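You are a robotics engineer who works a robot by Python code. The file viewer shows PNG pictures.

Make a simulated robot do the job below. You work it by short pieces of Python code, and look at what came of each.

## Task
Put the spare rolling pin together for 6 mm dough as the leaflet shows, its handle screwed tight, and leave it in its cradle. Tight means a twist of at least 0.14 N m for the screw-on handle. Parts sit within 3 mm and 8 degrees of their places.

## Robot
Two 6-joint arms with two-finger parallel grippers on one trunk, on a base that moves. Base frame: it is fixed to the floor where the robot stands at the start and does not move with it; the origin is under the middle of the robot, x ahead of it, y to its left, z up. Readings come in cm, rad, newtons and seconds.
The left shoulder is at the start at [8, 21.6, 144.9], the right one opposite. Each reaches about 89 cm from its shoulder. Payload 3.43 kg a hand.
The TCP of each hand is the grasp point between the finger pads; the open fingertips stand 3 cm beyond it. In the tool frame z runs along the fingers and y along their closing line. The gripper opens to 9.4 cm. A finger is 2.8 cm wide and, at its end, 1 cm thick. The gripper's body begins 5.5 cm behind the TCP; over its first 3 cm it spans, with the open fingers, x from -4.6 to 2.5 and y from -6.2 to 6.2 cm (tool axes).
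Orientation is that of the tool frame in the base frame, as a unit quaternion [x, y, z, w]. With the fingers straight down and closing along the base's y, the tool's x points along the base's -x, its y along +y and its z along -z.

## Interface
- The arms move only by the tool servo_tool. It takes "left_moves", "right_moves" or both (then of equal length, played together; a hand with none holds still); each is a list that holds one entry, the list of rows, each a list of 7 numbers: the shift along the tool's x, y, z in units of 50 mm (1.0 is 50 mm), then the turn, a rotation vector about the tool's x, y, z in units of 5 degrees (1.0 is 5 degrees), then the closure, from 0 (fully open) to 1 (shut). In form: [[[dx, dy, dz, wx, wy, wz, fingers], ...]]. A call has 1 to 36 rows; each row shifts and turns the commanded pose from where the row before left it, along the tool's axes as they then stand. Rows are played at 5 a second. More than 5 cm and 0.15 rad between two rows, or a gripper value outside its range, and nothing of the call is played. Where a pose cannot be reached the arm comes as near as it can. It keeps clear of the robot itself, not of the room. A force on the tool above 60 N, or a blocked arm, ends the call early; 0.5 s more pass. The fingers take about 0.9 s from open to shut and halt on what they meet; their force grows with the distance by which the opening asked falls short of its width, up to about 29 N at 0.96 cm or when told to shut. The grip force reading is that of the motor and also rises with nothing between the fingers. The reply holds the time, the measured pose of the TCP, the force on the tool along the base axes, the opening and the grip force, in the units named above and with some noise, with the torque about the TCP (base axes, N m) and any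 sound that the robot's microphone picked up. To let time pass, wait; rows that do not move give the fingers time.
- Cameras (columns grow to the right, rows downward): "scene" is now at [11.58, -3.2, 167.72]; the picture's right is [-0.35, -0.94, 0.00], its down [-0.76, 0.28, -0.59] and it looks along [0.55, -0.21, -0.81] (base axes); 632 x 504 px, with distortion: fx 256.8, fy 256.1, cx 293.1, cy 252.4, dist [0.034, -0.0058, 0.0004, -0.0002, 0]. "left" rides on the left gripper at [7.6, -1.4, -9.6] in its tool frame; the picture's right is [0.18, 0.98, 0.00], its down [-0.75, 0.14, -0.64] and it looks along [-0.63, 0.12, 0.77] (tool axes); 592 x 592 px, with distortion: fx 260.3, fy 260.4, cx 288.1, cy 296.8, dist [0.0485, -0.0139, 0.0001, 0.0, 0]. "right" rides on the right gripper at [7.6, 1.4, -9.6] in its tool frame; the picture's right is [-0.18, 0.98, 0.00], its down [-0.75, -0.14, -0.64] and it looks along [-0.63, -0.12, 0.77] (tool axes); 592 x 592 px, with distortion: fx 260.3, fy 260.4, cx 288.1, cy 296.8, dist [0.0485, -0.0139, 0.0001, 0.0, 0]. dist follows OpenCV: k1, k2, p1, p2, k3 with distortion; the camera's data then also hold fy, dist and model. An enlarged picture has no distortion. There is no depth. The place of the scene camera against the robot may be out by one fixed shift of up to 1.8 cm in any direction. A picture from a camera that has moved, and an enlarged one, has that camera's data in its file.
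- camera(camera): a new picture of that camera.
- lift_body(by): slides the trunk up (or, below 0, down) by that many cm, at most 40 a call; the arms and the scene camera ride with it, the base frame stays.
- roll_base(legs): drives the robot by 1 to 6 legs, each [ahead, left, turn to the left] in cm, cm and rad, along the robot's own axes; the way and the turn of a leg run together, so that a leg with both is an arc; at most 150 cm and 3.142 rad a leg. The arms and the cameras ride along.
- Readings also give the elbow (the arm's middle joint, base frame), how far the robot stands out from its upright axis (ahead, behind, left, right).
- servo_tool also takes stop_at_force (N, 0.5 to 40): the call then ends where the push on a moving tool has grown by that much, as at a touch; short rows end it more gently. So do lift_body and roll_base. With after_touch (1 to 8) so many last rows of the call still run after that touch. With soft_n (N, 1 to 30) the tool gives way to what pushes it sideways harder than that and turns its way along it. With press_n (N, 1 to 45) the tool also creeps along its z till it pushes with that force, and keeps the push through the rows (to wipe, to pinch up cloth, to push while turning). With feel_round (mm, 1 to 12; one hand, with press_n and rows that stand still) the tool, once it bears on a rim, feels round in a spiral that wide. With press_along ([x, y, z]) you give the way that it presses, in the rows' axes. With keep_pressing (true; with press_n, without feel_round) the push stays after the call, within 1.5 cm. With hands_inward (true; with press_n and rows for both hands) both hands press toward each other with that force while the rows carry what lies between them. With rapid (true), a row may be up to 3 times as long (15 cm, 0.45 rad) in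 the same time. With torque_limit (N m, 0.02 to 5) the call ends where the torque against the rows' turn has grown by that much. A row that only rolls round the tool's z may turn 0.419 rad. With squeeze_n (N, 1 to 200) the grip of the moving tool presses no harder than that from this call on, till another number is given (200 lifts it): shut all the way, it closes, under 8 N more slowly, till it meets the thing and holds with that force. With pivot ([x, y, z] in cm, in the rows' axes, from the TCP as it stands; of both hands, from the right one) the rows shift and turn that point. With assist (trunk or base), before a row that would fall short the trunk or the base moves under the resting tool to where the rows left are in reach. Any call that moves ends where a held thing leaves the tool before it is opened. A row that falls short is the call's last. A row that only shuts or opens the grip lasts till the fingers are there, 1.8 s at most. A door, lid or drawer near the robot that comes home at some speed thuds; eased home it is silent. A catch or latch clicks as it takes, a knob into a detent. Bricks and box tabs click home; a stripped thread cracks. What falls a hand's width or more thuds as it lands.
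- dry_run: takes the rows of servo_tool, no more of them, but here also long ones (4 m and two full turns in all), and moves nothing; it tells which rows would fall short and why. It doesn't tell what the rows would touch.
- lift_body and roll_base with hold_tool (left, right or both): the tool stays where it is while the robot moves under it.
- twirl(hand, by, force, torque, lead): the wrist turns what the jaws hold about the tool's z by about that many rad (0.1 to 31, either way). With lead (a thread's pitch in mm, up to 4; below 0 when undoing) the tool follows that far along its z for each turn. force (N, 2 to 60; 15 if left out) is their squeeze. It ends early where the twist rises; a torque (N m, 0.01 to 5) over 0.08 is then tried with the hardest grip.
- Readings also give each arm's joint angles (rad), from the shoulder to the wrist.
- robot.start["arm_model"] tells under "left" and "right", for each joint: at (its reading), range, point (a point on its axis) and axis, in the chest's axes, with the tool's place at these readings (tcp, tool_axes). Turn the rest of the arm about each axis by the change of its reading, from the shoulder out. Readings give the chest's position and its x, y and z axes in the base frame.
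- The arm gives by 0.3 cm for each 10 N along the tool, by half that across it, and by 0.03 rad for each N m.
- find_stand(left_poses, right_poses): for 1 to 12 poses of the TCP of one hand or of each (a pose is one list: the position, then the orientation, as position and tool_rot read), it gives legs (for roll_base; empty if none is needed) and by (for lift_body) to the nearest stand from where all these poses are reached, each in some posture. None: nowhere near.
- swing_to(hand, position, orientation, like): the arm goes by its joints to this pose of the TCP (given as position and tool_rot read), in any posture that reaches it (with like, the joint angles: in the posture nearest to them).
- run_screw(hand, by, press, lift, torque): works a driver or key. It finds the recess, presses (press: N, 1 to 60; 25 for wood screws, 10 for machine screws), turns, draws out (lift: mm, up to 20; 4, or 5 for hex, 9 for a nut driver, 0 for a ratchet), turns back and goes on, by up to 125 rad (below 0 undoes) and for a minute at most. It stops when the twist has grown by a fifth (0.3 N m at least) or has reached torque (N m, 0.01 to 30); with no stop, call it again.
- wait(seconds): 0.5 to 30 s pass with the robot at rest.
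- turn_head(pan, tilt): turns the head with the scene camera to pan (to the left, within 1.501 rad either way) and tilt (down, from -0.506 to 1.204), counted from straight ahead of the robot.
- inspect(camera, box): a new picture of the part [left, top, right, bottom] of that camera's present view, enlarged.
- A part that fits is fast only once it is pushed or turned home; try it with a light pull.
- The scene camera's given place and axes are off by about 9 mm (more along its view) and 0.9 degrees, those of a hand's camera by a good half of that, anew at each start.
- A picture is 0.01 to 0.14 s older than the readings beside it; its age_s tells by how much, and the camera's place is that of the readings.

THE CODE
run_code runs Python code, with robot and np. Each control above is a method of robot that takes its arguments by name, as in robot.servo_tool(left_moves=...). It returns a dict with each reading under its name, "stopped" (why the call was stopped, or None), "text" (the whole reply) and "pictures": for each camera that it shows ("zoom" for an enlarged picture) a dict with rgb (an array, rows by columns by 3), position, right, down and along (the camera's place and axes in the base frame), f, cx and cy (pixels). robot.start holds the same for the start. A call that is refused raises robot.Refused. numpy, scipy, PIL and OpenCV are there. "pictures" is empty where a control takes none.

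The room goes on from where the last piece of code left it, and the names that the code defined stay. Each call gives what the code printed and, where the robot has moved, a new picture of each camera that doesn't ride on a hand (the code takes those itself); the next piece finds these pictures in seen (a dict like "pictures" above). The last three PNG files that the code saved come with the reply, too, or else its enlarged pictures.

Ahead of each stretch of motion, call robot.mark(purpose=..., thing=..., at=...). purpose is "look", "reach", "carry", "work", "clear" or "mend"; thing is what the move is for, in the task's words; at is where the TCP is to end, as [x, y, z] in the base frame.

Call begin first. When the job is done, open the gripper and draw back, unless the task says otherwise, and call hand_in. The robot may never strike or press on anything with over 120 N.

Request:
begin()

```text
The code runs in /workdir/runs/start0.
t: 0.0
left_position: [63.38, 8.26, 108.47]
left_tool_rot: [0.0, 1.0, 0.0, 0.001]
left_ft_force: [0.6, 0.2, 0.9]
left_wrist_torque: [0.0, 0.0, -0.02]
left_finger_gap: 9.38
left_grip_force: 0.0
left_joint angles: [-0.237, 0.703, 0.0, 1.279, 0.0, -1.983, 0.237]
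left_elbow: [33.43, 15.46, 119.8]
right_position: [50.76, -42.74, 99.92]
right_tool_rot: [0.0, 1.0, 0.0, 0.001]
right_ft_force: [0.9, 0.6, 0.7]
right_wrist_torque: [-0.01, 0.0, -0.01]
right_finger_gap: 9.36
right_grip_force: 0.1
right_joint angles: [0.461, 0.374, 0.0, 1.564, 0.0, -1.937, -0.461]
right_elbow: [22.8, -28.84, 112.58]
trunk travel left (down, up): [-78.1, 5.9]
robot x, y, heading: [-0.25, -0.04, -0.001]
stands out: [68.0, 33.2, 30.4, 48.9]
chest position: [-0.02, -0.02, 144.93]
chest axes: [[1.0, 0.0, -0.0003], [0.0, 1.0, 0.0001], [0.0003, -0.0001, 1.0]]
head pan, tilt: [-0.358, 0.944]
at 0 s; pictures: scene
```

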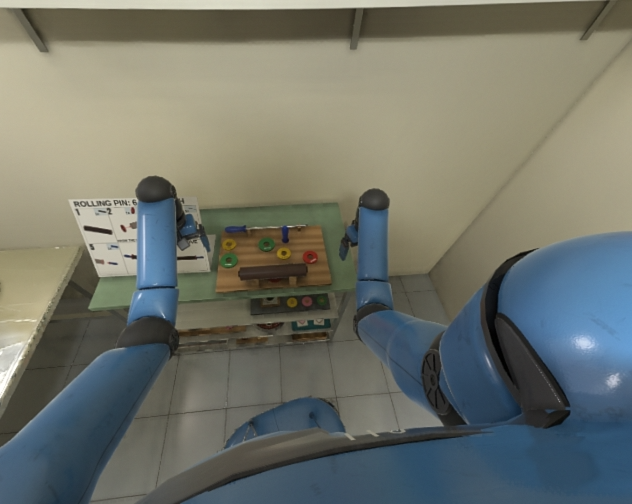

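```python
from PIL import Image
import json
print(robot.start.keys())
print(robot.start['arm_model'])
def save(p,name):
    Image.fromarray(np.asarray(p['rgb']).astype(np.uint8)).save(name)
r=robot.inspect(camera='scene',box=[205,205,345,315]); z1=r['pictures']['zoom']; save(z1,'a.png'); print(r['text'])
print({k:v for k,v in z1.items() if k!='rgb'}, z1['rgb'].shape)
r=robot.inspect(camera='scene',box=[60,180,220,300]); z2=r['pictures']['zoom']; save(z2,'b.png')
r=robot.camera(camera='left'); l0=r['pictures']['left']; save(l0,'c.png')
print({k:v for k,v in l0.items() if k!='rgb'})
```

```text
dict_keys(['stopped', 'text', 't', 'left_position', 'left_tool_rot', 'left_ft_force', 'left_wrist_torque', 'left_finger_gap', 'left_grip_force', 'left_joint angles', 'left_elbow', 'right_position', 'right_tool_rot', 'right_ft_force', 'right_wrist_torque', 'right_finger_gap', 'right_grip_force', 'right_joint angles', 'right_elbow', 'trunk travel left (down, up)', 'robot x, y, heading', 'stands out', 'chest position', 'chest axes', 'head pan, tilt', 'pictures', 'arm_model'])
{'left': {'at': [-0.23649, 0.70267, 0.0, 1.27985, 0.0, -1.98252, 0.23649], 'range': [[-1.8675, 1.8675], [-1.15192, 2.16421], [0.0, 0.0], [0.03491, 2.56563], [-2.86234, 2.86234], [-2.00713, 2.00713], [-3.00197, 3.00197]], 'point': [[7.96, 21.58, 10.21], [7.96, 21.57, 0.02], [14.79, 19.93, -8.27], [33.48, 15.42, -25.24], [43.98, 12.89, -24.56], [63.21, 8.26, -15.91], [63.21, 8.26, -22.91]], 'axis': [[-0.0003, 0.0001, 1.0], [-0.2343, -0.9722, 0.0], [0.0, 0.0, 0.0], [-0.2343, -0.9722, 0.0], [-0.8908, 0.2147, -0.4005], [-0.2343, -0.9722, 0.0], [-0.0003, 0.0001, 1.0]], 'slides': [False, False, False, False, False, False, False], 'tcp': [63.22, 8.26, -36.41], 'tool_axes': [[-1.0, 0.0, -0.0003], [0.0, 1.0, -0.0001], [0.0003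, -0.0001, -1.0]]}, 'right': {'at': [0.46007, 0.37385, 0.0, 1.56399, 0.0, -1.93766, -0.46007], 'range': [[-1.8675, 1.8675], [-1.15192, 2.16421], [0.0, 0.0], [0.03491, 2.56563], [-2.86234, 2.86234], [-2.00713, 2.00713], [-3.00197, 3.00197]], 'point': [[7.96, -21.55, 10.21], [7.96, -21.55, 0.02], [11.52, -23.32, -10.1], [22.91, -28.96, -32.36], [32.6, -33.76, -32.16], [50.66, -42.71, -24.41], [50.66, -42.71, -31.41]], 'axis': [[0.0003, -0.0001, -1.0], [-0.444, -0.896, -0.0001], [0.0, 0.0, 0.0], [-0.444, -0.896, -0.0001], [0.8362, -0.4144, 0.3591], [-0.444, -0.896, 0.0], [0.0003, -0.0002, -1.0]], 'slides': [False, False, False, False, False, False, False], 'tcp': [50.67, -42.71, -44.91], 'tool_axes': [[-1.0, 0.0, -0.0003], [0.0, 1.0, -0.0002], [0.0003, -0.0002, -1.0]]}}
4.53 times; it has an f, cx and cy of its own
{'position': array([ 11.58,  -3.2 , 167.72]), 'right': array([-0.3499, -0.9368,  0.    ]), 'down': array([-0.7589,  0.2834, -0.5863]), 'along': array([ 0.5492, -0.2051, -0.8101]), 'f': 1163.1, 'cx': 397.2, 'cy': 217.7, 'age_s': 0.047} (504, 632, 3)
{'position': array([ 55.62,   6.74, 118.15]), 'right': array([-1.837e-01,  9.830e-01,  3.000e-04]), 'down': array([0.7533, 0.1406, 0.6425]), 'along': array([ 0.6315,  0.1182, -0.7663]), 'f': 260.3, 'cx': 288.1, 'cy': 296.8, 'fy': 260.4, 'dist': array([ 0.0485, -0.0139,  0.0001,  0.    ,  0.    ]), 'model': 'radial', 'age_s': 0.049}
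at 0 s; pictures: a.png, b.png, c.png
```

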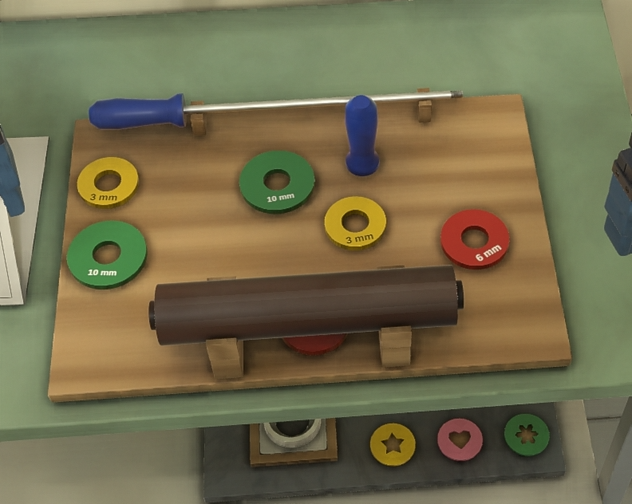

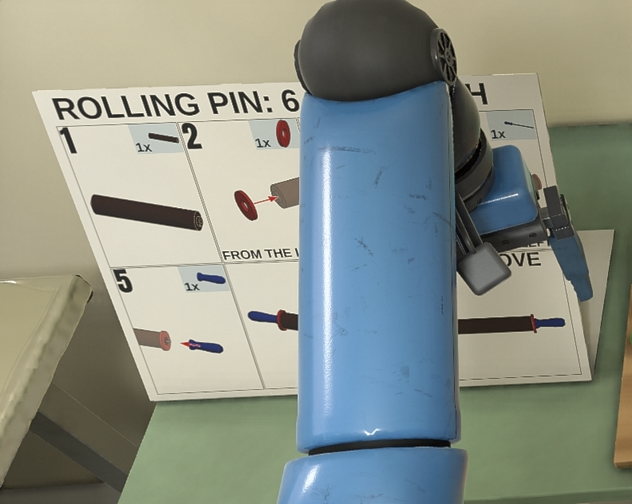

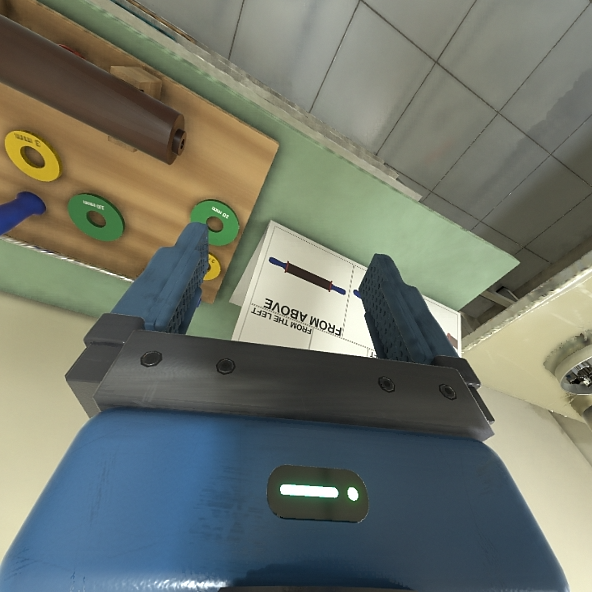

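```python
r=robot.camera(camera='right'); r0=r['pictures']['right']; save(r0,'a.png')
print({k:v for k,v in r0.items() if k!='rgb'})
r=robot.inspect(camera='scene',box=[230,245,320,300]); z3=r['pictures']['zoom']; save(z3,'b.png'); print(r['text'])
r=robot.inspect(camera='left',box=[0,0,300,300]); z4=r['pictures']['zoom']; save(z4,'c.png'); print(r['text'])
s0=robot.start['pictures']['scene']
print({k:v for k,v in s0.items() if k!='rgb'})
```

```text
{'position': array([ 43.1 , -41.26, 109.57]), 'right': array([0.1846, 0.9828, 0.001 ]), 'down': array([ 0.7531, -0.1421,  0.6423]), 'along': array([ 0.6315, -0.1179, -0.7663]), 'f': 260.3, 'cx': 288.1, 'cy': 296.8, 'fy': 260.4, 'dist': array([ 0.0485, -0.0139,  0.0001,  0.    ,  0.    ]), 'model': 'radial', 'age_s': 0.028}
7.04 times; it has an f, cx and cy of its own
2.04 times; it has an f, cx and cy of its own
{'position': array([ 11.58,  -3.2 , 167.72]), 'right': array([-0.3499, -0.9368,  0.    ]), 'down': array([-0.7589,  0.2834, -0.5863]), 'along': array([ 0.5492, -0.2051, -0.8101]), 'f': 256.8, 'cx': 293.1, 'cy': 252.4, 'fy': 256.1, 'dist': array([ 0.034 , -0.0058,  0.0004, -0.0002,  0.    ]), 'model': 'radial', 'age_s': 0.047}
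at 0 s; pictures: a.png, b.png, c.png
```

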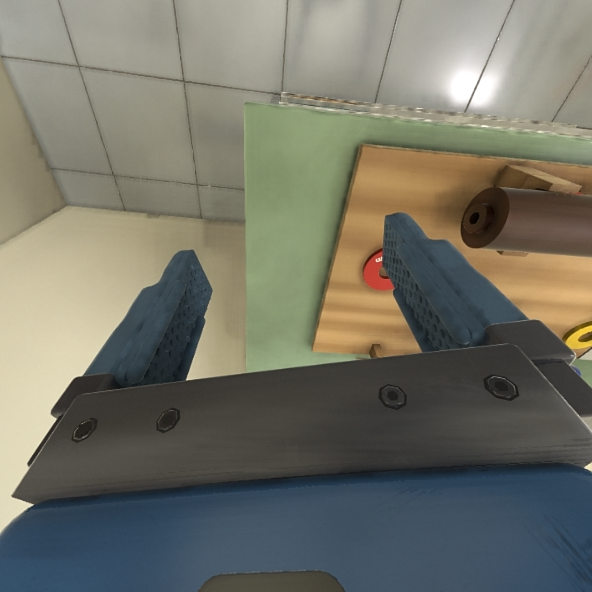

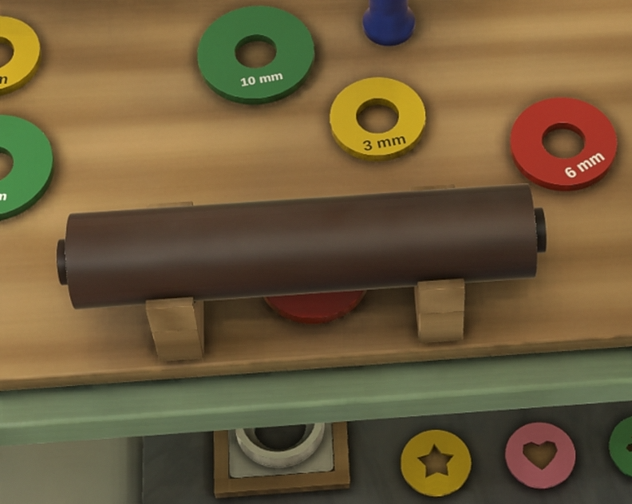

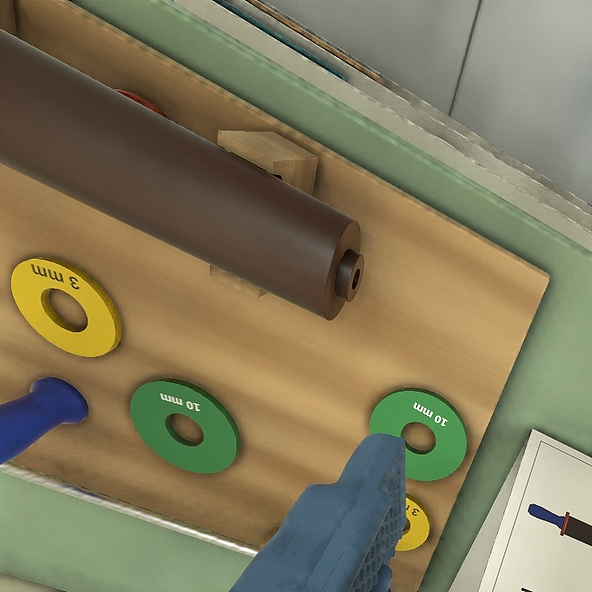

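```python
import cv2
from scipy.spatial.transform import Rotation as Rot
from scipy.optimize import least_squares
np.set_printoptions(precision=3,suppress=True,linewidth=160)
def ray(p,u,v):
    f=p['f']; fy=p.get('fy',f)
    if p.get('dist') is not None:
        K=np.array([[f,0,p['cx']],[0,fy,p['cy']],[0,0,1.]])
        x,y=cv2.undistortPoints(np.array([[[u,v]]],float),K,np.array(p['dist'],float))[0,0]
    else:
        x=(u-p['cx'])/f; y=(v-p['cy'])/fy
    d=x*np.array(p['right'])+y*np.array(p['down'])+np.array(p['along'])
    return np.array(p['position'],float), d/np.linalg.norm(d)
def proj(p,X):
    X=np.atleast_2d(np.array(X,float))-np.array(p['position'])
    x=X@np.array(p['right']);y=X@np.array(p['down']);z=X@np.array(p['along'])
    x=x/z;y=y/z
    if p.get('dist') is not None:
        k1,k2,p1,p2,k3=p['dist']; r2=x*x+y*y; s=1+k1*r2+k2*r2*r2+k3*r2**3
        x,y=x*s+2*p1*x*y+p2*(r2+2*x*x), y*s+p1*(r2+2*y*y)+2*p2*x*y
    return np.stack([p['f']*x+p['cx'],p.get('fy',p['f'])*y+p['cy']],1).squeeze()
def onz(p,u,v,z):
    o,d=ray(p,u,v); return o+d*(z-o[2])/d[2]
def tri(*obs):
    A=np.zeros((3,3));b=np.zeros(3);rs=[ray(*o) for o in obs]
    for o,d in rs:
        M=np.eye(3)-np.outer(d,d);A+=M;b+=M@o
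    X=np.linalg.solve(A,b)
    return X,np.array([np.linalg.norm(np.cross(X-o,d)) for o,d in rs])
print('green L',tri((z1,106,252),(z4,418,437)))
print('green mid',tri((z1,276,180),(z4,184,428)))
print('yellow mid',tri((z1,355,221),(z4,64,308)))
print('board corner near left',tri((z1,49,396),(z4,549,276)))
print('board corner near right',tri((z1,570,359),(r0,362,145)))
print('board corner far right',tri((z1,523,95),(r0,313,350)))
print('hub L',tri((z1,150,315),(z4,357,278)))
print('hub R',tri((z1,463,294),(r0,474,218)))
r=robot.inspect(camera='right',box=[420,130,592,302]); z5=r['pictures']['zoom']; save(z5,'a.png'); print(r['text'])
r=robot.inspect(camera='left',box=[225,200,475,380]); z6=r['pictures']['zoom']; Image.fromarray(z6['rgb']).rotate(180).save('b.png'); print(r['text'])
r=robot.inspect(camera='scene',box=[220,210,315,270]); z7=r['pictures']['zoom']; save(z7,'c.png'); print(r['text'])
```

```text
green L (array([70.705,  0.45 , 88.075]), array([0.02, 0.02]))
green mid (array([ 74.603, -15.187,  85.399]), array([0.399, 0.399]))
yellow mid (array([ 68.486, -20.461,  84.666]), array([0.325, 0.325]))
board corner near left (array([61.351,  7.287, 84.673]), array([0.501, 0.501]))
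board corner near right (array([ 50.844, -34.481,  79.68 ]), array([1.181, 1.181]))
board corner far right (array([ 82.755, -43.752,  77.95 ]), array([0.227, 0.227]))
hub L (array([62.088, -1.714, 90.429]), array([0.149, 0.149]))
hub R (array([ 56.964, -26.131,  86.178]), array([0.614, 0.614]))
3.53 times; it has an f, cx and cy of its own
2.41 times; it has an f, cx and cy of its own
6.67 times; it has an f, cx and cy of its own
at 0 s; pictures: a.png, b.png, c.png
```

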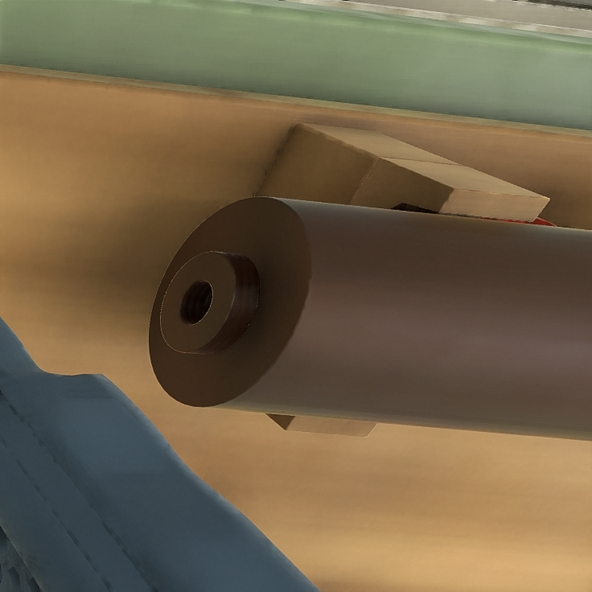

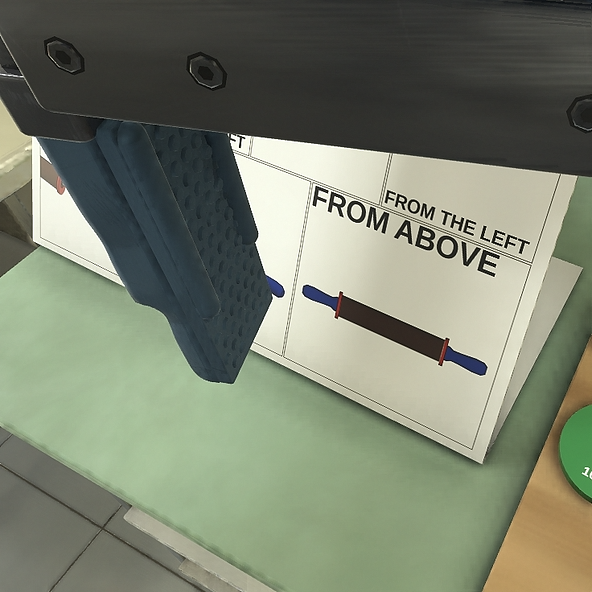

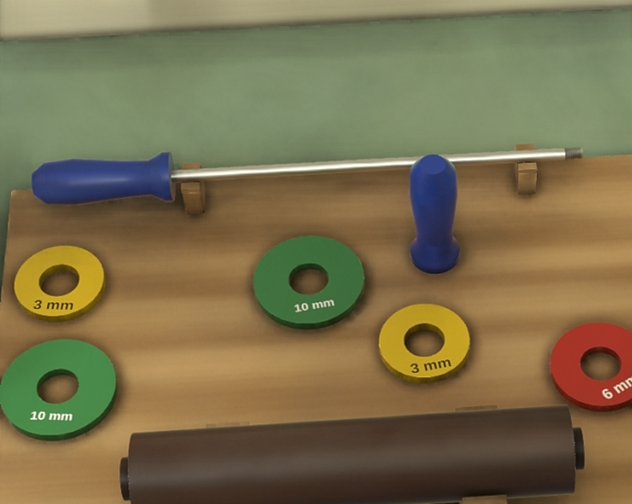

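```python
AM=robot.start['arm_model']
S=robot.start
def fk(side,q,chest=None,links=False):
    m=AM[side]
    R=np.eye(3);t=np.zeros(3);pts=[]
    for i in range(7):
        a=np.array(m['axis'][i]);p=np.array(m['point'][i])
        pts.append(R@p+t)
        if np.linalg.norm(a)<.5: continue
        Ri=Rot.from_rotvec(a/np.linalg.norm(a)*(q[i]-m['at'][i])).as_matrix()
        t=t+R@(p-Ri@p);R=R@Ri
    c=np.array(S['chest position'] if chest is None else chest);C=np.array(S['chest axes']).T
    P=C@(R@np.array(m['tcp'])+t)+c
    Rt=C@R@np.array(m['tool_axes']).T
    if links: return P,Rt,[C@p+c for p in pts]
    return P,Rt
def ik(side,P,R,q0,chest=None):
    m=AM[side];idx=[0,1,3,4,5,6]
    lo=np.array([m['range'][i][0] for i in idx]);hi=np.array([m['range'][i][1] for i in idx])
    def f(x):
        q=np.zeros(7);q[idx]=x;p,r=fk(side,q,chest)
        return np.r_[p-P,20*Rot.from_matrix(r@R.T).as_rotvec()]
    s=least_squares(f,np.clip(np.array(q0)[idx],lo+1e-4,hi-1e-4),bounds=(lo,hi))
    q=np.zeros(7);q[idx]=s.x
    return q,np.linalg.norm(s.fun)
Rdown=np.diag([-1.,1,-1])
def Rz(a): return Rot.from_euler('z',a,degrees=True).as_matrix()
print(fk('left',S['left_joint angles'],links=True))
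im=s0['rgb'].copy()
for P,col in [((63.4,8.3,108.5),(255,0,0)),((55,-6,104),(0,255,0)),((52,2,102),(255,255,0)),((60,-8,104),(255,0,255))]:
    q,e=ik('left',np.array(P),Rdown,S['left_joint angles']);p,r,L=fk('left',q,links=True)
    print(P,q,e)
    for a,b in [(L[3],L[4]),(L[4],L[5]),(L[5],p+[0,0,6])]:
        for s in np.linspace(0,1,5):
            X=a+(b-a)*s;u=proj(s0,X);d=(X-s0['position'])@s0['along']
            cv2.circle(im,tuple(int(v) for v in u),int(4.5*257/d),col,1)
Image.fromarray(im).crop((0,130,420,400)).resize((1260,810)).save('a.png')
for z in (80,82,84):
    print(z,[onz(z1,*uv,z) for uv in [(49,396),(570,359),(523,95)]],[onz(z2,*uv,z-1.2) for uv in [(152,402),(591,380)]])
    print('  hand',onz(z4,549,276,z),onz(r0,362,145,z),onz(r0,313,350,z))
```

```text
(array([ 63.175,   8.217, 108.495]), array([[-1.   ,  0.   , -0.001],
       [-0.   ,  1.   ,  0.   ],
       [ 0.001,  0.   , -1.   ]]), [array([  7.943,  21.559, 155.14 ]), array([  7.94,  21.55, 144.95]), array([ 14.769,  19.907, 136.66 ]), array([ 33.457,  15.388, 119.69 ]), array([ 43.957,  12.852, 120.361]), array([ 63.191,   8.21 , 128.995]), array([ 63.182,   8.213, 121.995])])
(63.4, 8.3, 108.5) [-0.235  0.708  0.     1.269  0.    -1.977  0.235] 8.097859998589926e-14
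(55, -6, 104) [-0.53   0.597  0.     1.324  0.    -1.922  0.53 ] 5.754193241366942e-13
(52, 2, 102) [-0.418  0.404  0.     1.582  0.    -1.986  0.418] 3.26166895218636e-14
(60, -8, 104) [-0.516  0.776  0.     1.    -0.    -1.776  0.516] 1.5675945554323187e-14
80 [array([63.981,  8.379, 80.   ]), array([ 51.892, -34.04 ,  80.   ]), array([ 80.914, -42.628,  80.   ])] [array([87.234, 49.844, 78.8  ]), array([74.701,  9.061, 78.8  ])]
  hand [62.325  6.818 80.   ] [ 49.656 -35.059  80.   ] [ 80.456 -43.73   80.   ]
82 [array([62.786,  8.115, 82.   ]), array([ 50.973, -33.337,  82.   ]), array([ 79.333, -41.729,  82.   ])] [array([85.532, 48.651, 80.8  ]), array([73.281,  8.785, 80.8  ])]
  hand [61.973  6.814 82.   ] [ 49.212 -35.479  82.   ] [ 77.93  -43.563  82.   ]
84 [array([61.591,  7.851, 84.   ]), array([ 50.054, -32.634,  84.   ]), array([ 77.752, -40.83 ,  84.   ])] [array([83.831, 47.458, 82.8  ]), array([71.861,  8.509, 82.8  ])]
  hand [61.622  6.81  84.   ] [ 48.769 -35.898  84.   ] [ 75.403 -43.396  84.   ]
at 0 s; pictures: a.png
```

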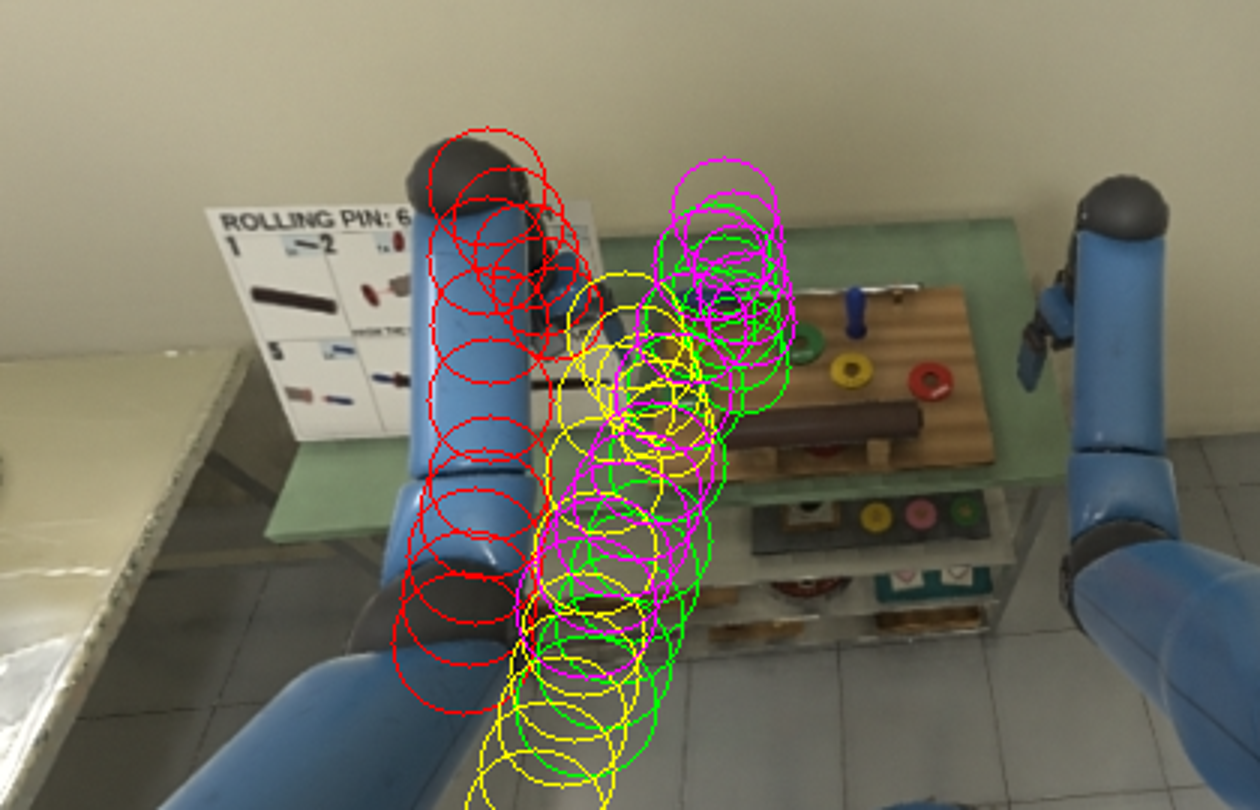

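```python
th=-16.3
V=Rz(th)@[1,0,0];U=Rz(th)@[0,1,0];Z=np.array([0,0,1.])
def B(u,v,z): return u*U+v*V+z*Z
def toB(P): P=np.array(P); return np.array([P@U,P@V,P@Z]).T
def RT(x,z):
    z=np.array(z,float);z/=np.linalg.norm(z);x=np.array(x,float);x=x-z*(x@z);x/=np.linalg.norm(x)
    return np.stack([x,np.cross(z,x),z],1)
for n,uv,z in [('hubL',(150,315),88),('hubR',(463,294),88),('redR',(475,237),82),('handle',(363,163),81.5),('axleH',(137,112),85),('axletip',(463,94),85),('tablefront',(0,440),80.3),('tablefront',(632,392),80.3)]:
    print(n,toB(onz(z1,*uv,z)))
for uv in [(152,402),(591,380),(614,230)]: print('leaf',toB(onz(z2,*uv,80.3)))
print('base front',[onz(s0,*uv,25) for uv in [(300,398),(330,402),(250,418)]])
ex,ey=np.eye(3)[:2]
Lp=[((3,62.5,84.6),RT(-ey,-Z)),((3,62.5,98),RT(-ey,-Z)),((18,61,88),RT(Z,-ey)),((24,61,88),RT(Z,-ey)),((20,85,86),RT(-ey,-Z)),((48,61,89),RT(-ey,-Z)),((20,61,89),RT(-ey,-Z)),((22,61,99),RT(-ey,-Z))]
Rp=[((3,61,89.5),RT(ey,-Z)),((-22,61,97),RT(ey,-Z)),((-11,71,84.6),RT(ey,-Z)),((-12,61,88),RT(Z,ey)),((-2,79.5,89),RT(ey,-Z)),((-24,61,88),RT(Z,ey))]
for u0,v0,dz in [(3,10,-10),(3,14,-6),(3,14,-10),(3,17,-4),(3,17,-8),(0,12,-10)]:
    print('stand',u0,v0,dz)
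    for side,PP in (('left',Lp),('right',Rp)):
        out=[]
        for (u,v,z),R in PP:
            q0=np.array([0,.6,0,1.0,0,-1.6,0.])
            if abs(R[2,2])<.5: q0[4]=1.4*(1 if side=='left' else -1)
            q0[6]=1.5*(1 if side=='left' else 1)
            q,e=ik(side,np.array([v-v0,u-u0,z-dz]),R,q0)
            out.append('%.2f/%.2f/%.2f/%.2f%s'%(q[3],q[4],q[5],q[6],'' if e<.01 else ' X%.1f'%e))
        print('  ',side,' | '.join(out))
```

```text
hubL [16.342 61.432 88.   ]
hubR [-8.771 61.576 88.   ]
redR [-11.16   71.235  82.   ]
handle [-1.602 80.857 81.5  ]
axleH [19.311 85.727 85.   ]
axletip [-11.483  85.744  85.   ]
tablefront [29.487 55.162 80.3  ]
tablefront [-22.72   55.714  80.3  ]
leaf [71.108 68.764 80.3  ]
leaf [29.165 68.191 80.3  ]
leaf [28.88  87.295 80.3  ]
base front [array([ 25.736, -12.049,  25.   ]), array([ 19.21 , -24.899,  25.   ]), array([26.453, 12.53 , 25.   ])]
stand 3 10 -10
   left 1.35/0.00/-1.75/2.02 | 1.65/-0.00/-2.01/2.02 X2.6 | 0.83/1.46/-1.86/1.19 | 0.66/1.38/-1.96/1.10 | 0.22/0.00/-1.16/1.64 X3.4 | 1.48/-0.00/-1.89/1.07 | 1.71/-0.00/-1.96/1.68 | 1.96/-0.00/-2.01/1.63 X4.8
   right 1.53/0.00/-1.92/2.04 | 1.91/0.00/-2.01/1.49 X3.7 | 1.14/0.00/-1.67/1.71 | 0.83/1.46/-1.86/1.19 | 0.22/0.00/-1.30/1.83 X0.2 | 0.22/1.23/-1.99/0.86 X0.3
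stand 3 14 -6
   left 1.39/0.00/-1.68/2.06 | 1.72/-0.00/-2.01/2.06 X1.4 | 0.78/1.41/-1.88/1.08 | 0.59/1.31/-1.97/0.97 | 0.22/0.00/-1.14/1.64 X2.0 | 1.53/0.00/-1.82/1.03 | 1.76/0.00/-1.88/1.69 | 2.02/-0.00/-2.01/1.64 X3.3
   right 1.58/0.00/-1.85/2.08 | 1.97/0.00/-2.01/1.48 X2.2 | 1.22/0.00/-1.62/1.72 | 0.78/1.41/-1.88/1.08 | 0.66/0.00/-1.47/1.85 | 0.22/1.16/-1.98/0.77 X0.6
stand 3 14 -10
   left 1.50/-0.00/-1.80/2.06 | 1.82/-0.00/-2.01/2.06 X3.7 | 1.05/1.47/-1.90/1.27 | 0.93/1.41/-2.01/1.21 X0.2 | 0.22/0.00/-1.24/1.64 X0.7 | 1.63/-0.00/-1.94/1.03 | 1.85/-0.00/-2.00/1.69 | 2.12/-0.00/-2.01/1.64 X5.5
   right 1.67/0.00/-1.96/2.08 | 2.07/0.00/-2.01/1.48 X4.4 | 1.34/0.00/-1.75/1.72 | 1.05/1.47/-1.90/1.27 | 0.84/0.00/-1.62/1.85 | 0.81/1.35/-2.01/1.15 X2.5
stand 3 17 -4
   left 1.43/0.00/-1.65/2.09 | 1.78/-0.00/-2.01/2.09 X0.9 | 0.80/1.38/-1.89/1.03 | 0.61/1.27/-1.99/0.92 | 0.22/0.00/-1.14/1.65 X0.7 | 1.58/-0.00/-1.79/0.99 | 1.81/-0.00/-1.83/1.70 | 2.07/-0.00/-2.01/1.64 X2.5
   right 1.63/0.00/-1.81/2.11 | 2.02/0.00/-2.01/1.48 X1.4 | 1.29/0.00/-1.61/1.73 | 0.80/1.38/-1.89/1.03 | 0.84/0.00/-1.52/1.87 | 0.22/1.11/-1.99/0.71 X0.5
stand 3 17 -8
   left 1.55/0.00/-1.77/2.09 | 1.88/-0.00/-2.01/2.09 X3.2 | 1.07/1.45/-1.92/1.22 | 0.97/1.38/-2.01/1.17 X0.8 | 0.54/0.00/-1.39/1.65 | 1.68/-0.00/-1.91/0.99 | 1.91/0.00/-1.96/1.70 | 2.18/-0.00/-2.01/1.64 X4.7
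   right 1.73/0.00/-1.93/2.11 | 2.12/0.00/-2.01/1.48 X3.6 | 1.42/0.00/-1.73/1.73 | 1.07/1.45/-1.92/1.22 | 1.00/0.00/-1.66/1.87 | 0.84/1.32/-2.01/1.10 X3.1
stand 0 12 -10
   left 1.48/-0.00/-1.80/1.98 | 1.80/-0.00/-2.01/1.98 X3.5 | 0.89/1.43/-1.94/1.21 | 0.73/1.36/-2.01/1.12 X0.7 | 0.22/0.00/-1.20/1.59 X1.9 | 1.49/0.00/-1.89/1.00 | 1.79/-0.00/-1.99/1.61 | 2.05/-0.00/-2.01/1.56 X5.2
   right 1.54/0.00/-1.92/2.11 | 2.00/0.00/-2.01/1.56 X4.1 | 1.22/0.00/-1.70/1.78 | 1.00/1.49/-1.82/1.26 | 0.51/0.00/-1.46/1.89 | 0.73/1.36/-2.01/1.12 X0.7
at 0 s; pictures: none, as the robot has not moved
```

```python
def tilt(a): a=np.radians(a); return np.array([np.sin(a),0,-np.cos(a)])
Lp=[((3.5,62,84.6),RT(-ey,-Z)),((3.5,62,92),RT(-ey,-Z)),((18.3,60.5,88),RT(Z,-ey)),((21,60.5,88),RT(Z,-ey)),((18.5,85,86),RT(-ey,tilt(15))),((48,60.5,89.5),RT(-ey,tilt(15))),((20,60.5,89.5),RT(-ey,tilt(15)))]
Rp=[((3,60.5,95),RT(ey,tilt(10))),((-20,60.5,95),RT(ey,tilt(10))),((-11.5,70.5,84.6),RT(ey,-Z)),((-12,60.5,88),RT(Z,ey)),((-2,80,89),RT(ey,-Z)),((-20,60.5,88),RT(Z,ey))]
res=[]
for u0 in (-2,0,2):
  for v0 in (11,14,17):
    for dz in (-4,-7,-10,-13):
      m=[]
      for side,PP in (('left',Lp),('right',Rp)):
        for (u,v,z),R in PP:
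            q0=np.array([0,.6,0,1.0,0,-1.6,1.5])
            if abs(R[2,2])<.5: q0[4]=1.4
            q,e=ik(side,np.array([v-v0,u-u0,z-dz]),R,q0)
            m.append((q[3],2.007+q[5]-e*.05))
      m=np.array(m);res.append((u0,v0,dz,m[:,0].min(),m[:,1].min(),m[:,1].argmin()))
for r_ in sorted(res,key=lambda r:-min((r[3]-.4)/4,r[4]))[:10]: print(np.array(r_))
q=lambda R:Rot.from_matrix(Rz(th)@R).as_quat().tolist()
r=robot.find_stand(left_poses=[B(*p).tolist()+q(R) for p,R in Lp],right_poses=[B(*p).tolist()+q(R) for p,R in Rp]);print(r['text'])
r=robot.inspect(camera='scene',box=[150,280,400,470])
```

```text
[ 0.    14.    -7.     0.534  0.013  3.   ]
[ 0.    17.    -4.     0.649  0.011  3.   ]
[ 2.    17.    -4.     0.606 -0.    12.   ]
[ 2.    14.    -7.     0.624 -0.001 12.   ]
[-2.    17.    -4.     0.527 -0.012  3.   ]
[-2.    14.    -7.     0.386 -0.018  3.   ]
[ 0.    17.    -7.     0.853 -0.036  3.   ]
[  0.     14.    -10.      0.71   -0.037   1.   ]
[  2.     14.    -10.      0.774  -0.038  12.   ]
[ 0.    14.    -4.     0.218  0.089 12.   ]
legs: None
by: None
at 0 s; pictures: scene, 012_zoom.png
```

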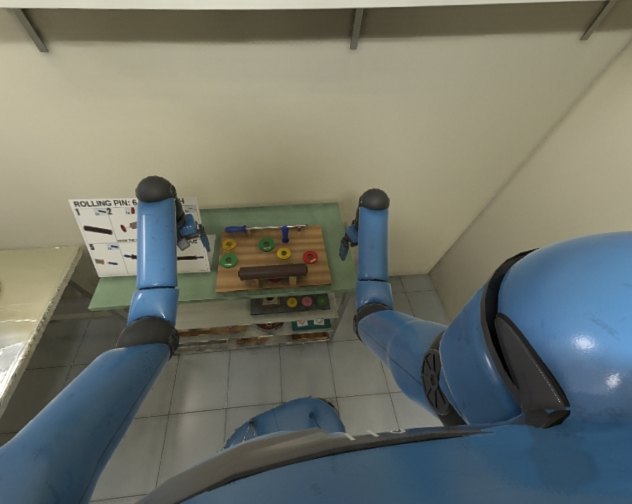

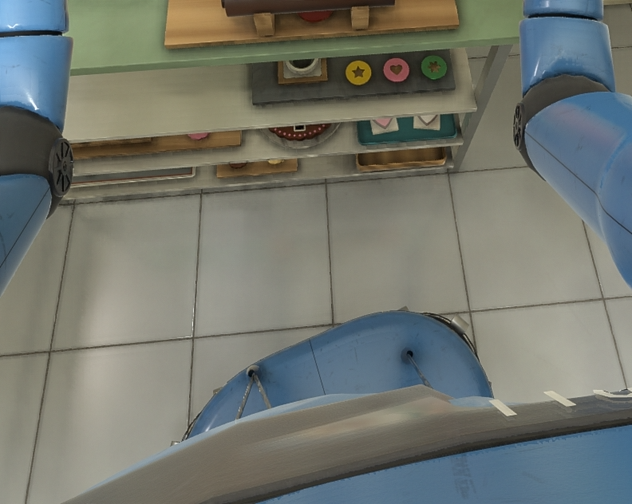

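```python
def fs(L,R):
    kw={}
    if L: kw['left_poses']=[B(*p).tolist()+q(R_) for p,R_ in L]
    if R: kw['right_poses']=[B(*p).tolist()+q(R_) for p,R_ in R]
    return robot.find_stand(**kw)['text'].replace('\n',' ')
for i,p in enumerate(Lp): print('L',i,fs([p],[]))
for i,p in enumerate(Rp): print('R',i,fs([],[p]))
print(fs(Lp[:4],Rp[:2]))
print(fs(Lp[2:3],Rp[2:4]))
print(fs(Lp[4:],Rp[3:4]))
print(fs(Lp[6:],Rp[4:]))
print(fs(Lp,[]));print(fs([],Rp))
```

```text
L 0 legs: [[15.0, -15.0, 0.0]] by: -10.0
L 1 legs: [[15.0, -15.0, 0.0]] by: 0.0
L 2 legs: [[15.0, 0.0, 0.0]] by: -30.0
L 3 legs: [[15.0, 0.0, 0.0]] by: -30.0
L 4 legs: [[22.5, -7.5, 0.0]] by: -30.0
L 5 legs: [[7.5, 0.0, 0.0]] by: -20.0
L 6 legs: [[7.5, 0.0, 0.0]] by: -10.0
R 0 legs: [] by: -10.0
R 1 legs: [] by: 0.0
R 2 legs: [[15.0, 0.0, 0.0]] by: -10.0
R 3 legs: [] by: -40.0
R 4 legs: [[22.5, 0.0, 0.0]] by: -10.0
R 5 legs: [] by: -40.0
legs: [[22.5, 15.0, 0.0], [0.0, 0.0, -0.524]] by: -10.0
legs: [[15.0, 0.0, 0.0], [0.0, 0.0, -0.524]] by: -20.0
legs: [[22.5, -7.5, 0.0], [0.0, 0.0, -0.262]] by: -10.0
legs: [[7.5, -15.0, 0.0], [0.0, 0.0, 0.262]] by: -20.0
legs: [[22.5, 15.0, 0.0], [0.0, 0.0, -0.524]] by: -10.0
legs: None by: None
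at 0 s; pictures: scene
```

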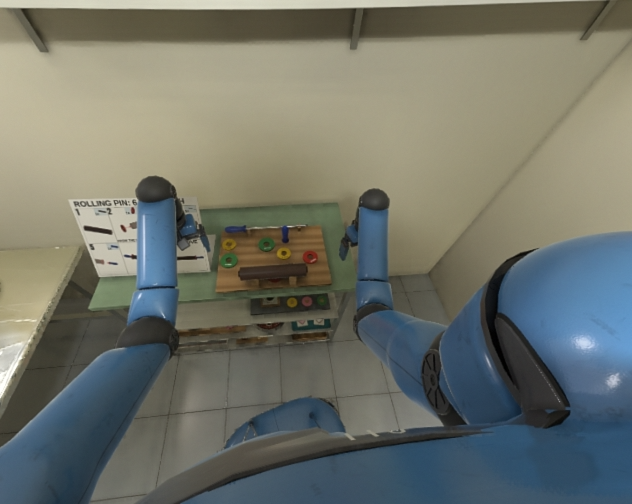

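```python
print('wall corner',toB(onz(s0,430,273,0)))
robot.mark(purpose='reach',thing='rolling pin parts on the board',at=B(14.3,77.6,108.5).tolist())
st=robot.roll_base(legs=[[15.0,4.0,-0.284]]);print(st['text'])
def cam(c): return robot.camera(camera=c)['pictures'][c]
def zoom(c,box):
    p=robot.inspect(camera=c,box=[int(round(b)) for b in box])['pictures']['zoom'];return p
st1=st
s1=cam('scene');l1=cam('left');r1=cam('right')
save(l1,'b.png');save(r1,'c.png')
c=proj(s1,[B(29,68,80),B(71,68,80),B(29,78,106),B(71,78,106)]);print(c)
zl=zoom('scene',[max(0,c[:,0].min()-5),c[:,1].min()-5,c[:,0].max()+5,c[:,1].max()+5]);save(zl,'a.png')
```

```text
wall corner [-110.42  106.34    0.  ]
t: 2.0
left_position: [78.78, -8.49, 108.31]
left_tool_rot: [0.144, 0.99, 0.0, -0.002]
left_ft_force: [0.4, 0.2, -0.1]
left_wrist_torque: [-0.02, 0.01, 0.01]
left_finger_gap: 9.38
left_grip_force: 0.0
left_joint angles: [-0.236, 0.703, 0.0, 1.279, 0.0, -1.983, 0.236]
left_elbow: [52.42, 6.96, 119.74]
right_position: [52.24, -53.74, 99.83]
right_tool_rot: [0.145, 0.989, 0.0, -0.001]
right_ft_force: [0.6, -0.3, -0.8]
right_wrist_torque: [0.02, 0.0, 0.02]
right_finger_gap: 9.36
right_grip_force: 0.0
right_joint angles: [0.461, 0.375, 0.0, 1.562, 0.0, -1.937, -0.459]
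right_elbow: [29.43, -32.36, 112.61]
trunk travel left (down, up): [-78.1, 5.9]
robot x, y, heading: [15.66, 1.83, -0.284]
stands out: [68.2, 39.8, 33.8, 48.9]
chest position: [15.92, 1.61, 144.91]
chest axes: [[0.9585, -0.2852, -0.0021], [0.2852, 0.9585, 0.0], [0.002, -0.0006, 1.0]]
head pan, tilt: [-0.358, 0.944]
[[177.774 332.042]
 [ 31.36  382.949]
 [140.231 268.221]
 [-49.804 321.239]]
at 2 s; pictures: scene, b.png, c.png, a.png
```

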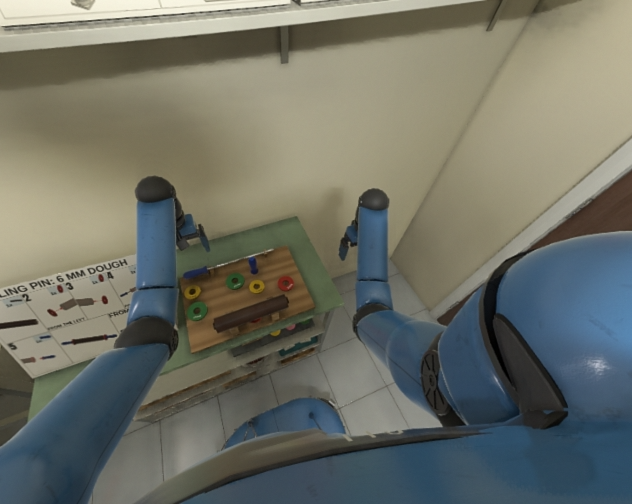

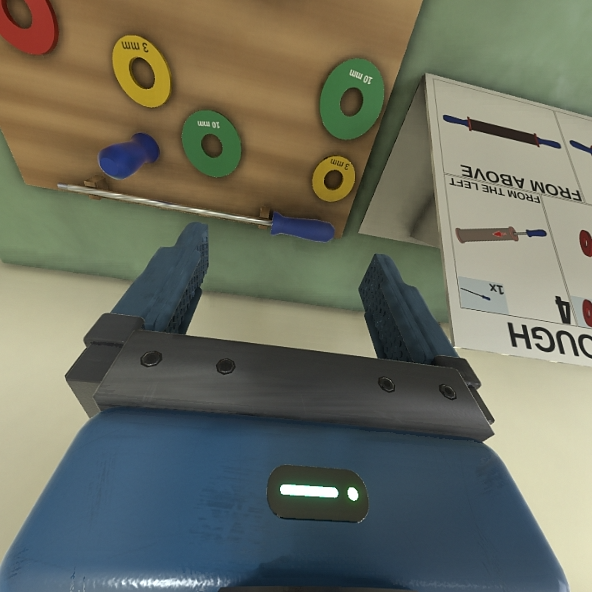

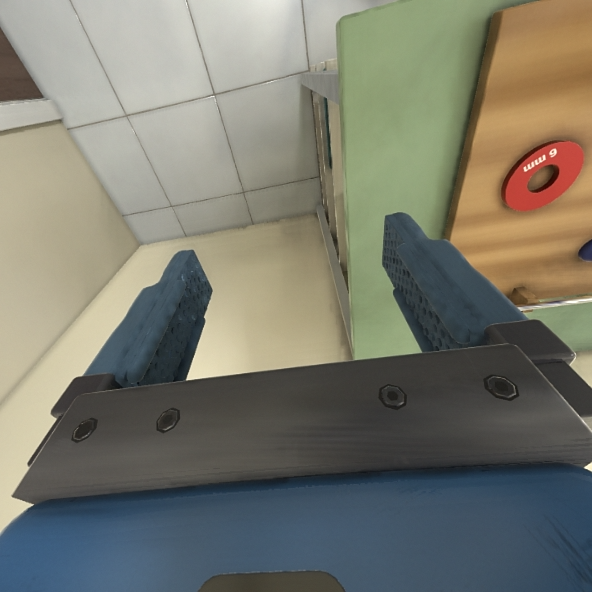

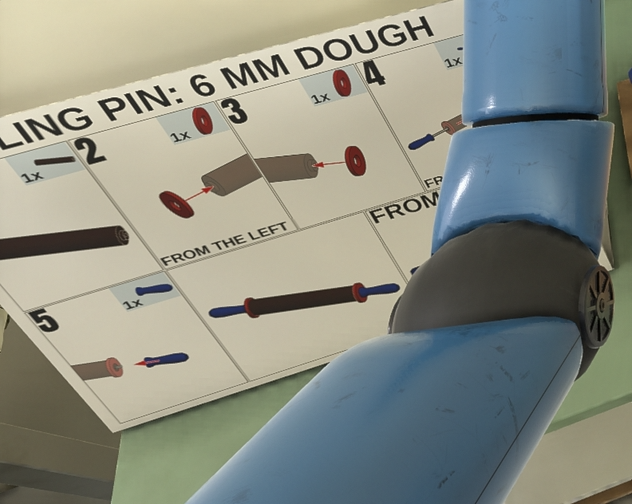

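```python
za=zoom('left',[420,170,592,342]);Image.fromarray(za['rgb']).rotate(180).save('a.png')
zb=zoom('scene',[25,275,130,360]);save(zb,'b.png')
s1z=zoom('scene',[170,240,320,360]);save(s1z,'c.png')
```

```text
at 2 s; pictures: a.png, b.png, c.png
```

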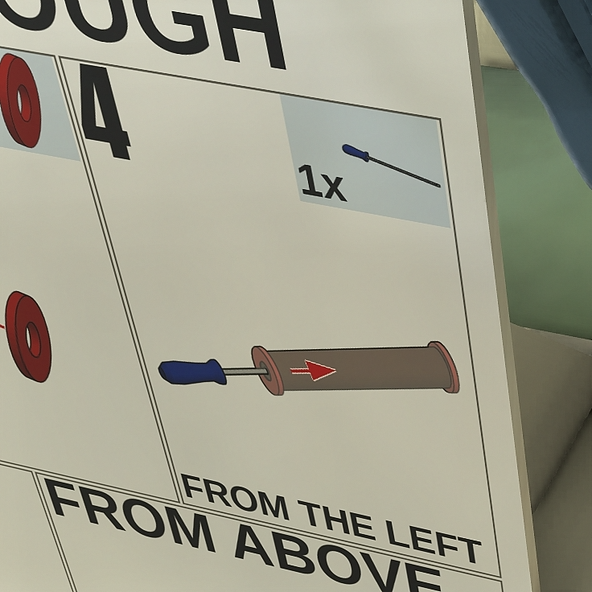

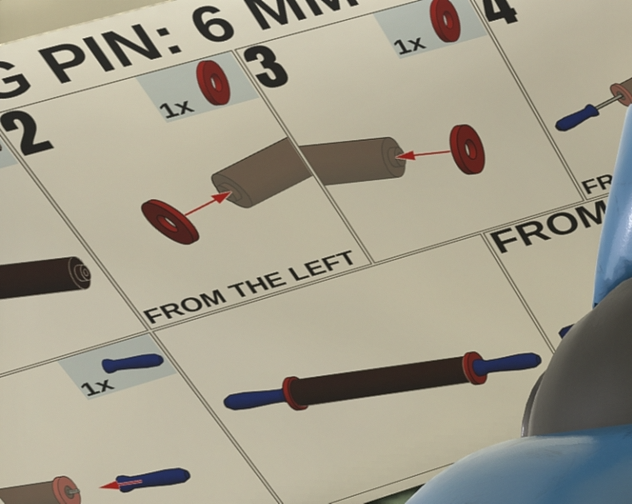

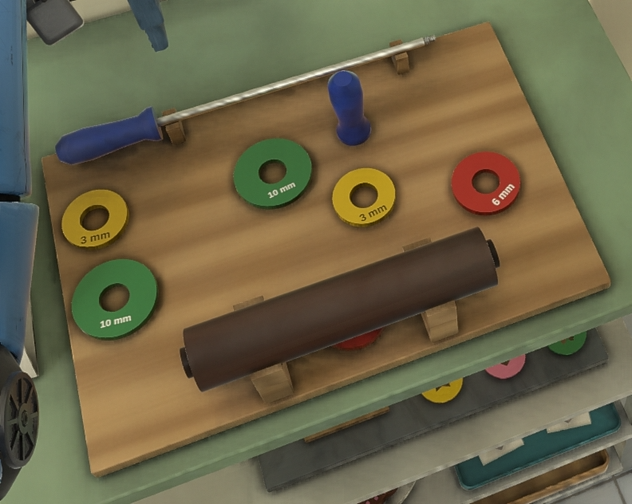

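```python
l1a=zoom('left',[0,0,250,250]);save(l1a,'a.png')
l1b=zoom('left',[200,50,400,250]);save(l1b,'b.png')
r1a=zoom('right',[472,110,592,230]);save(r1a,'c.png')
l1c=zoom('left',[50,105,170,225]);l1d=zoom('left',[245,175,345,275])
r1b=zoom('right',[472,220,592,340]);r1c=zoom('right',[440,0,560,120])
s1a=zoom('scene',[200,275,305,359]);s1b=zoom('scene',[178,232,283,316])
```

```text
at 2 s; pictures: a.png, b.png, c.png
```

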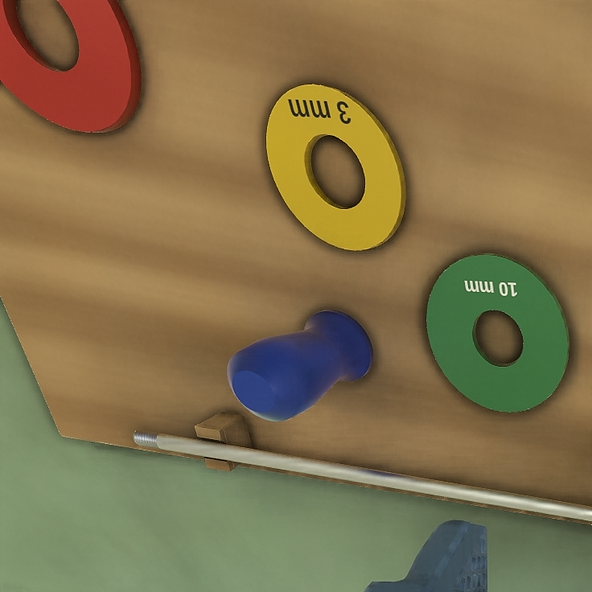

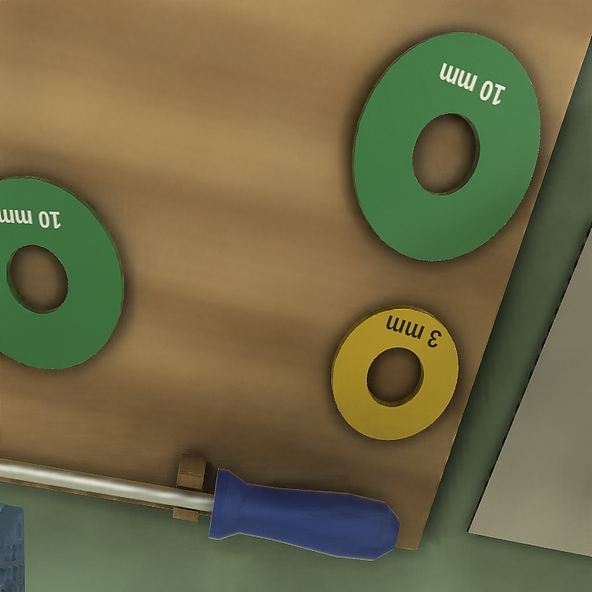

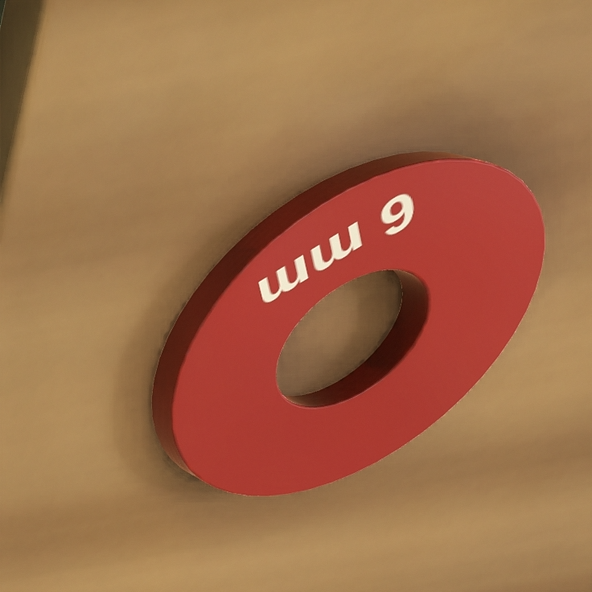

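```python
for i in range(3):
    r=robot.camera(camera='left');p=r['pictures']['left'];print(p['position'],p['along'],list(r.keys()))
print(r['text'])
fl1=zoom('left',[135,205,235,305]);fl2=zoom('left',[335,235,435,335])
fr1=zoom('right',[135,235,235,335]);fr2=zoom('right',[360,200,460,300])
def cat(ps,name): Image.fromarray(np.concatenate([p['rgb'] if isinstance(p,dict) else p for p in ps],1)).save(name)
cat([fl1,fl2],'a.png');cat([fr1,fr2],'b.png');cat([r1b,r1c],'c.png')
def pose(st,side): return np.array(st[side+'_position'],float),Rot.from_quat(st[side+'_tool_rot']).as_matrix()
for s_,p_,side in [(S,l0,'left'),(st1,l1,'left'),(S,r0,'right'),(st1,r1,'right')]:
    P,R=pose(s_,side);print(side,R.T@(p_['position']-P),R.T@p_['right'],R.T@p_['down'],R.T@p_['along'])
```

```text
[ 71.14  -7.64 118.03] [ 0.637 -0.065 -0.768] ['stopped', 'text', 'taken', 'pictures']
[ 71.14  -7.64 118.03] [ 0.637 -0.065 -0.768] ['stopped', 'text', 'taken', 'pictures']
[ 71.14  -7.64 118.03] [ 0.637 -0.065 -0.768] ['stopped', 'text', 'taken', 'pictures']
taken
left [ 7.741 -1.52  -9.696] [ 0.184  0.983 -0.001] [-0.755  0.141 -0.641] [-0.63   0.118  0.768]
left [ 7.604 -1.367 -9.689] [ 0.184  0.983 -0.001] [-0.753  0.14  -0.643] [-0.632  0.119  0.766]
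right [ 7.641  1.48  -9.665] [-0.185  0.983 -0.001] [-0.754 -0.142 -0.641] [-0.63  -0.118  0.768]
right [ 7.699  1.412 -9.725] [-0.182  0.983  0.001] [-0.754 -0.138 -0.642] [-0.631 -0.118  0.767]
at 2 s; pictures: a.png, b.png, c.png
```

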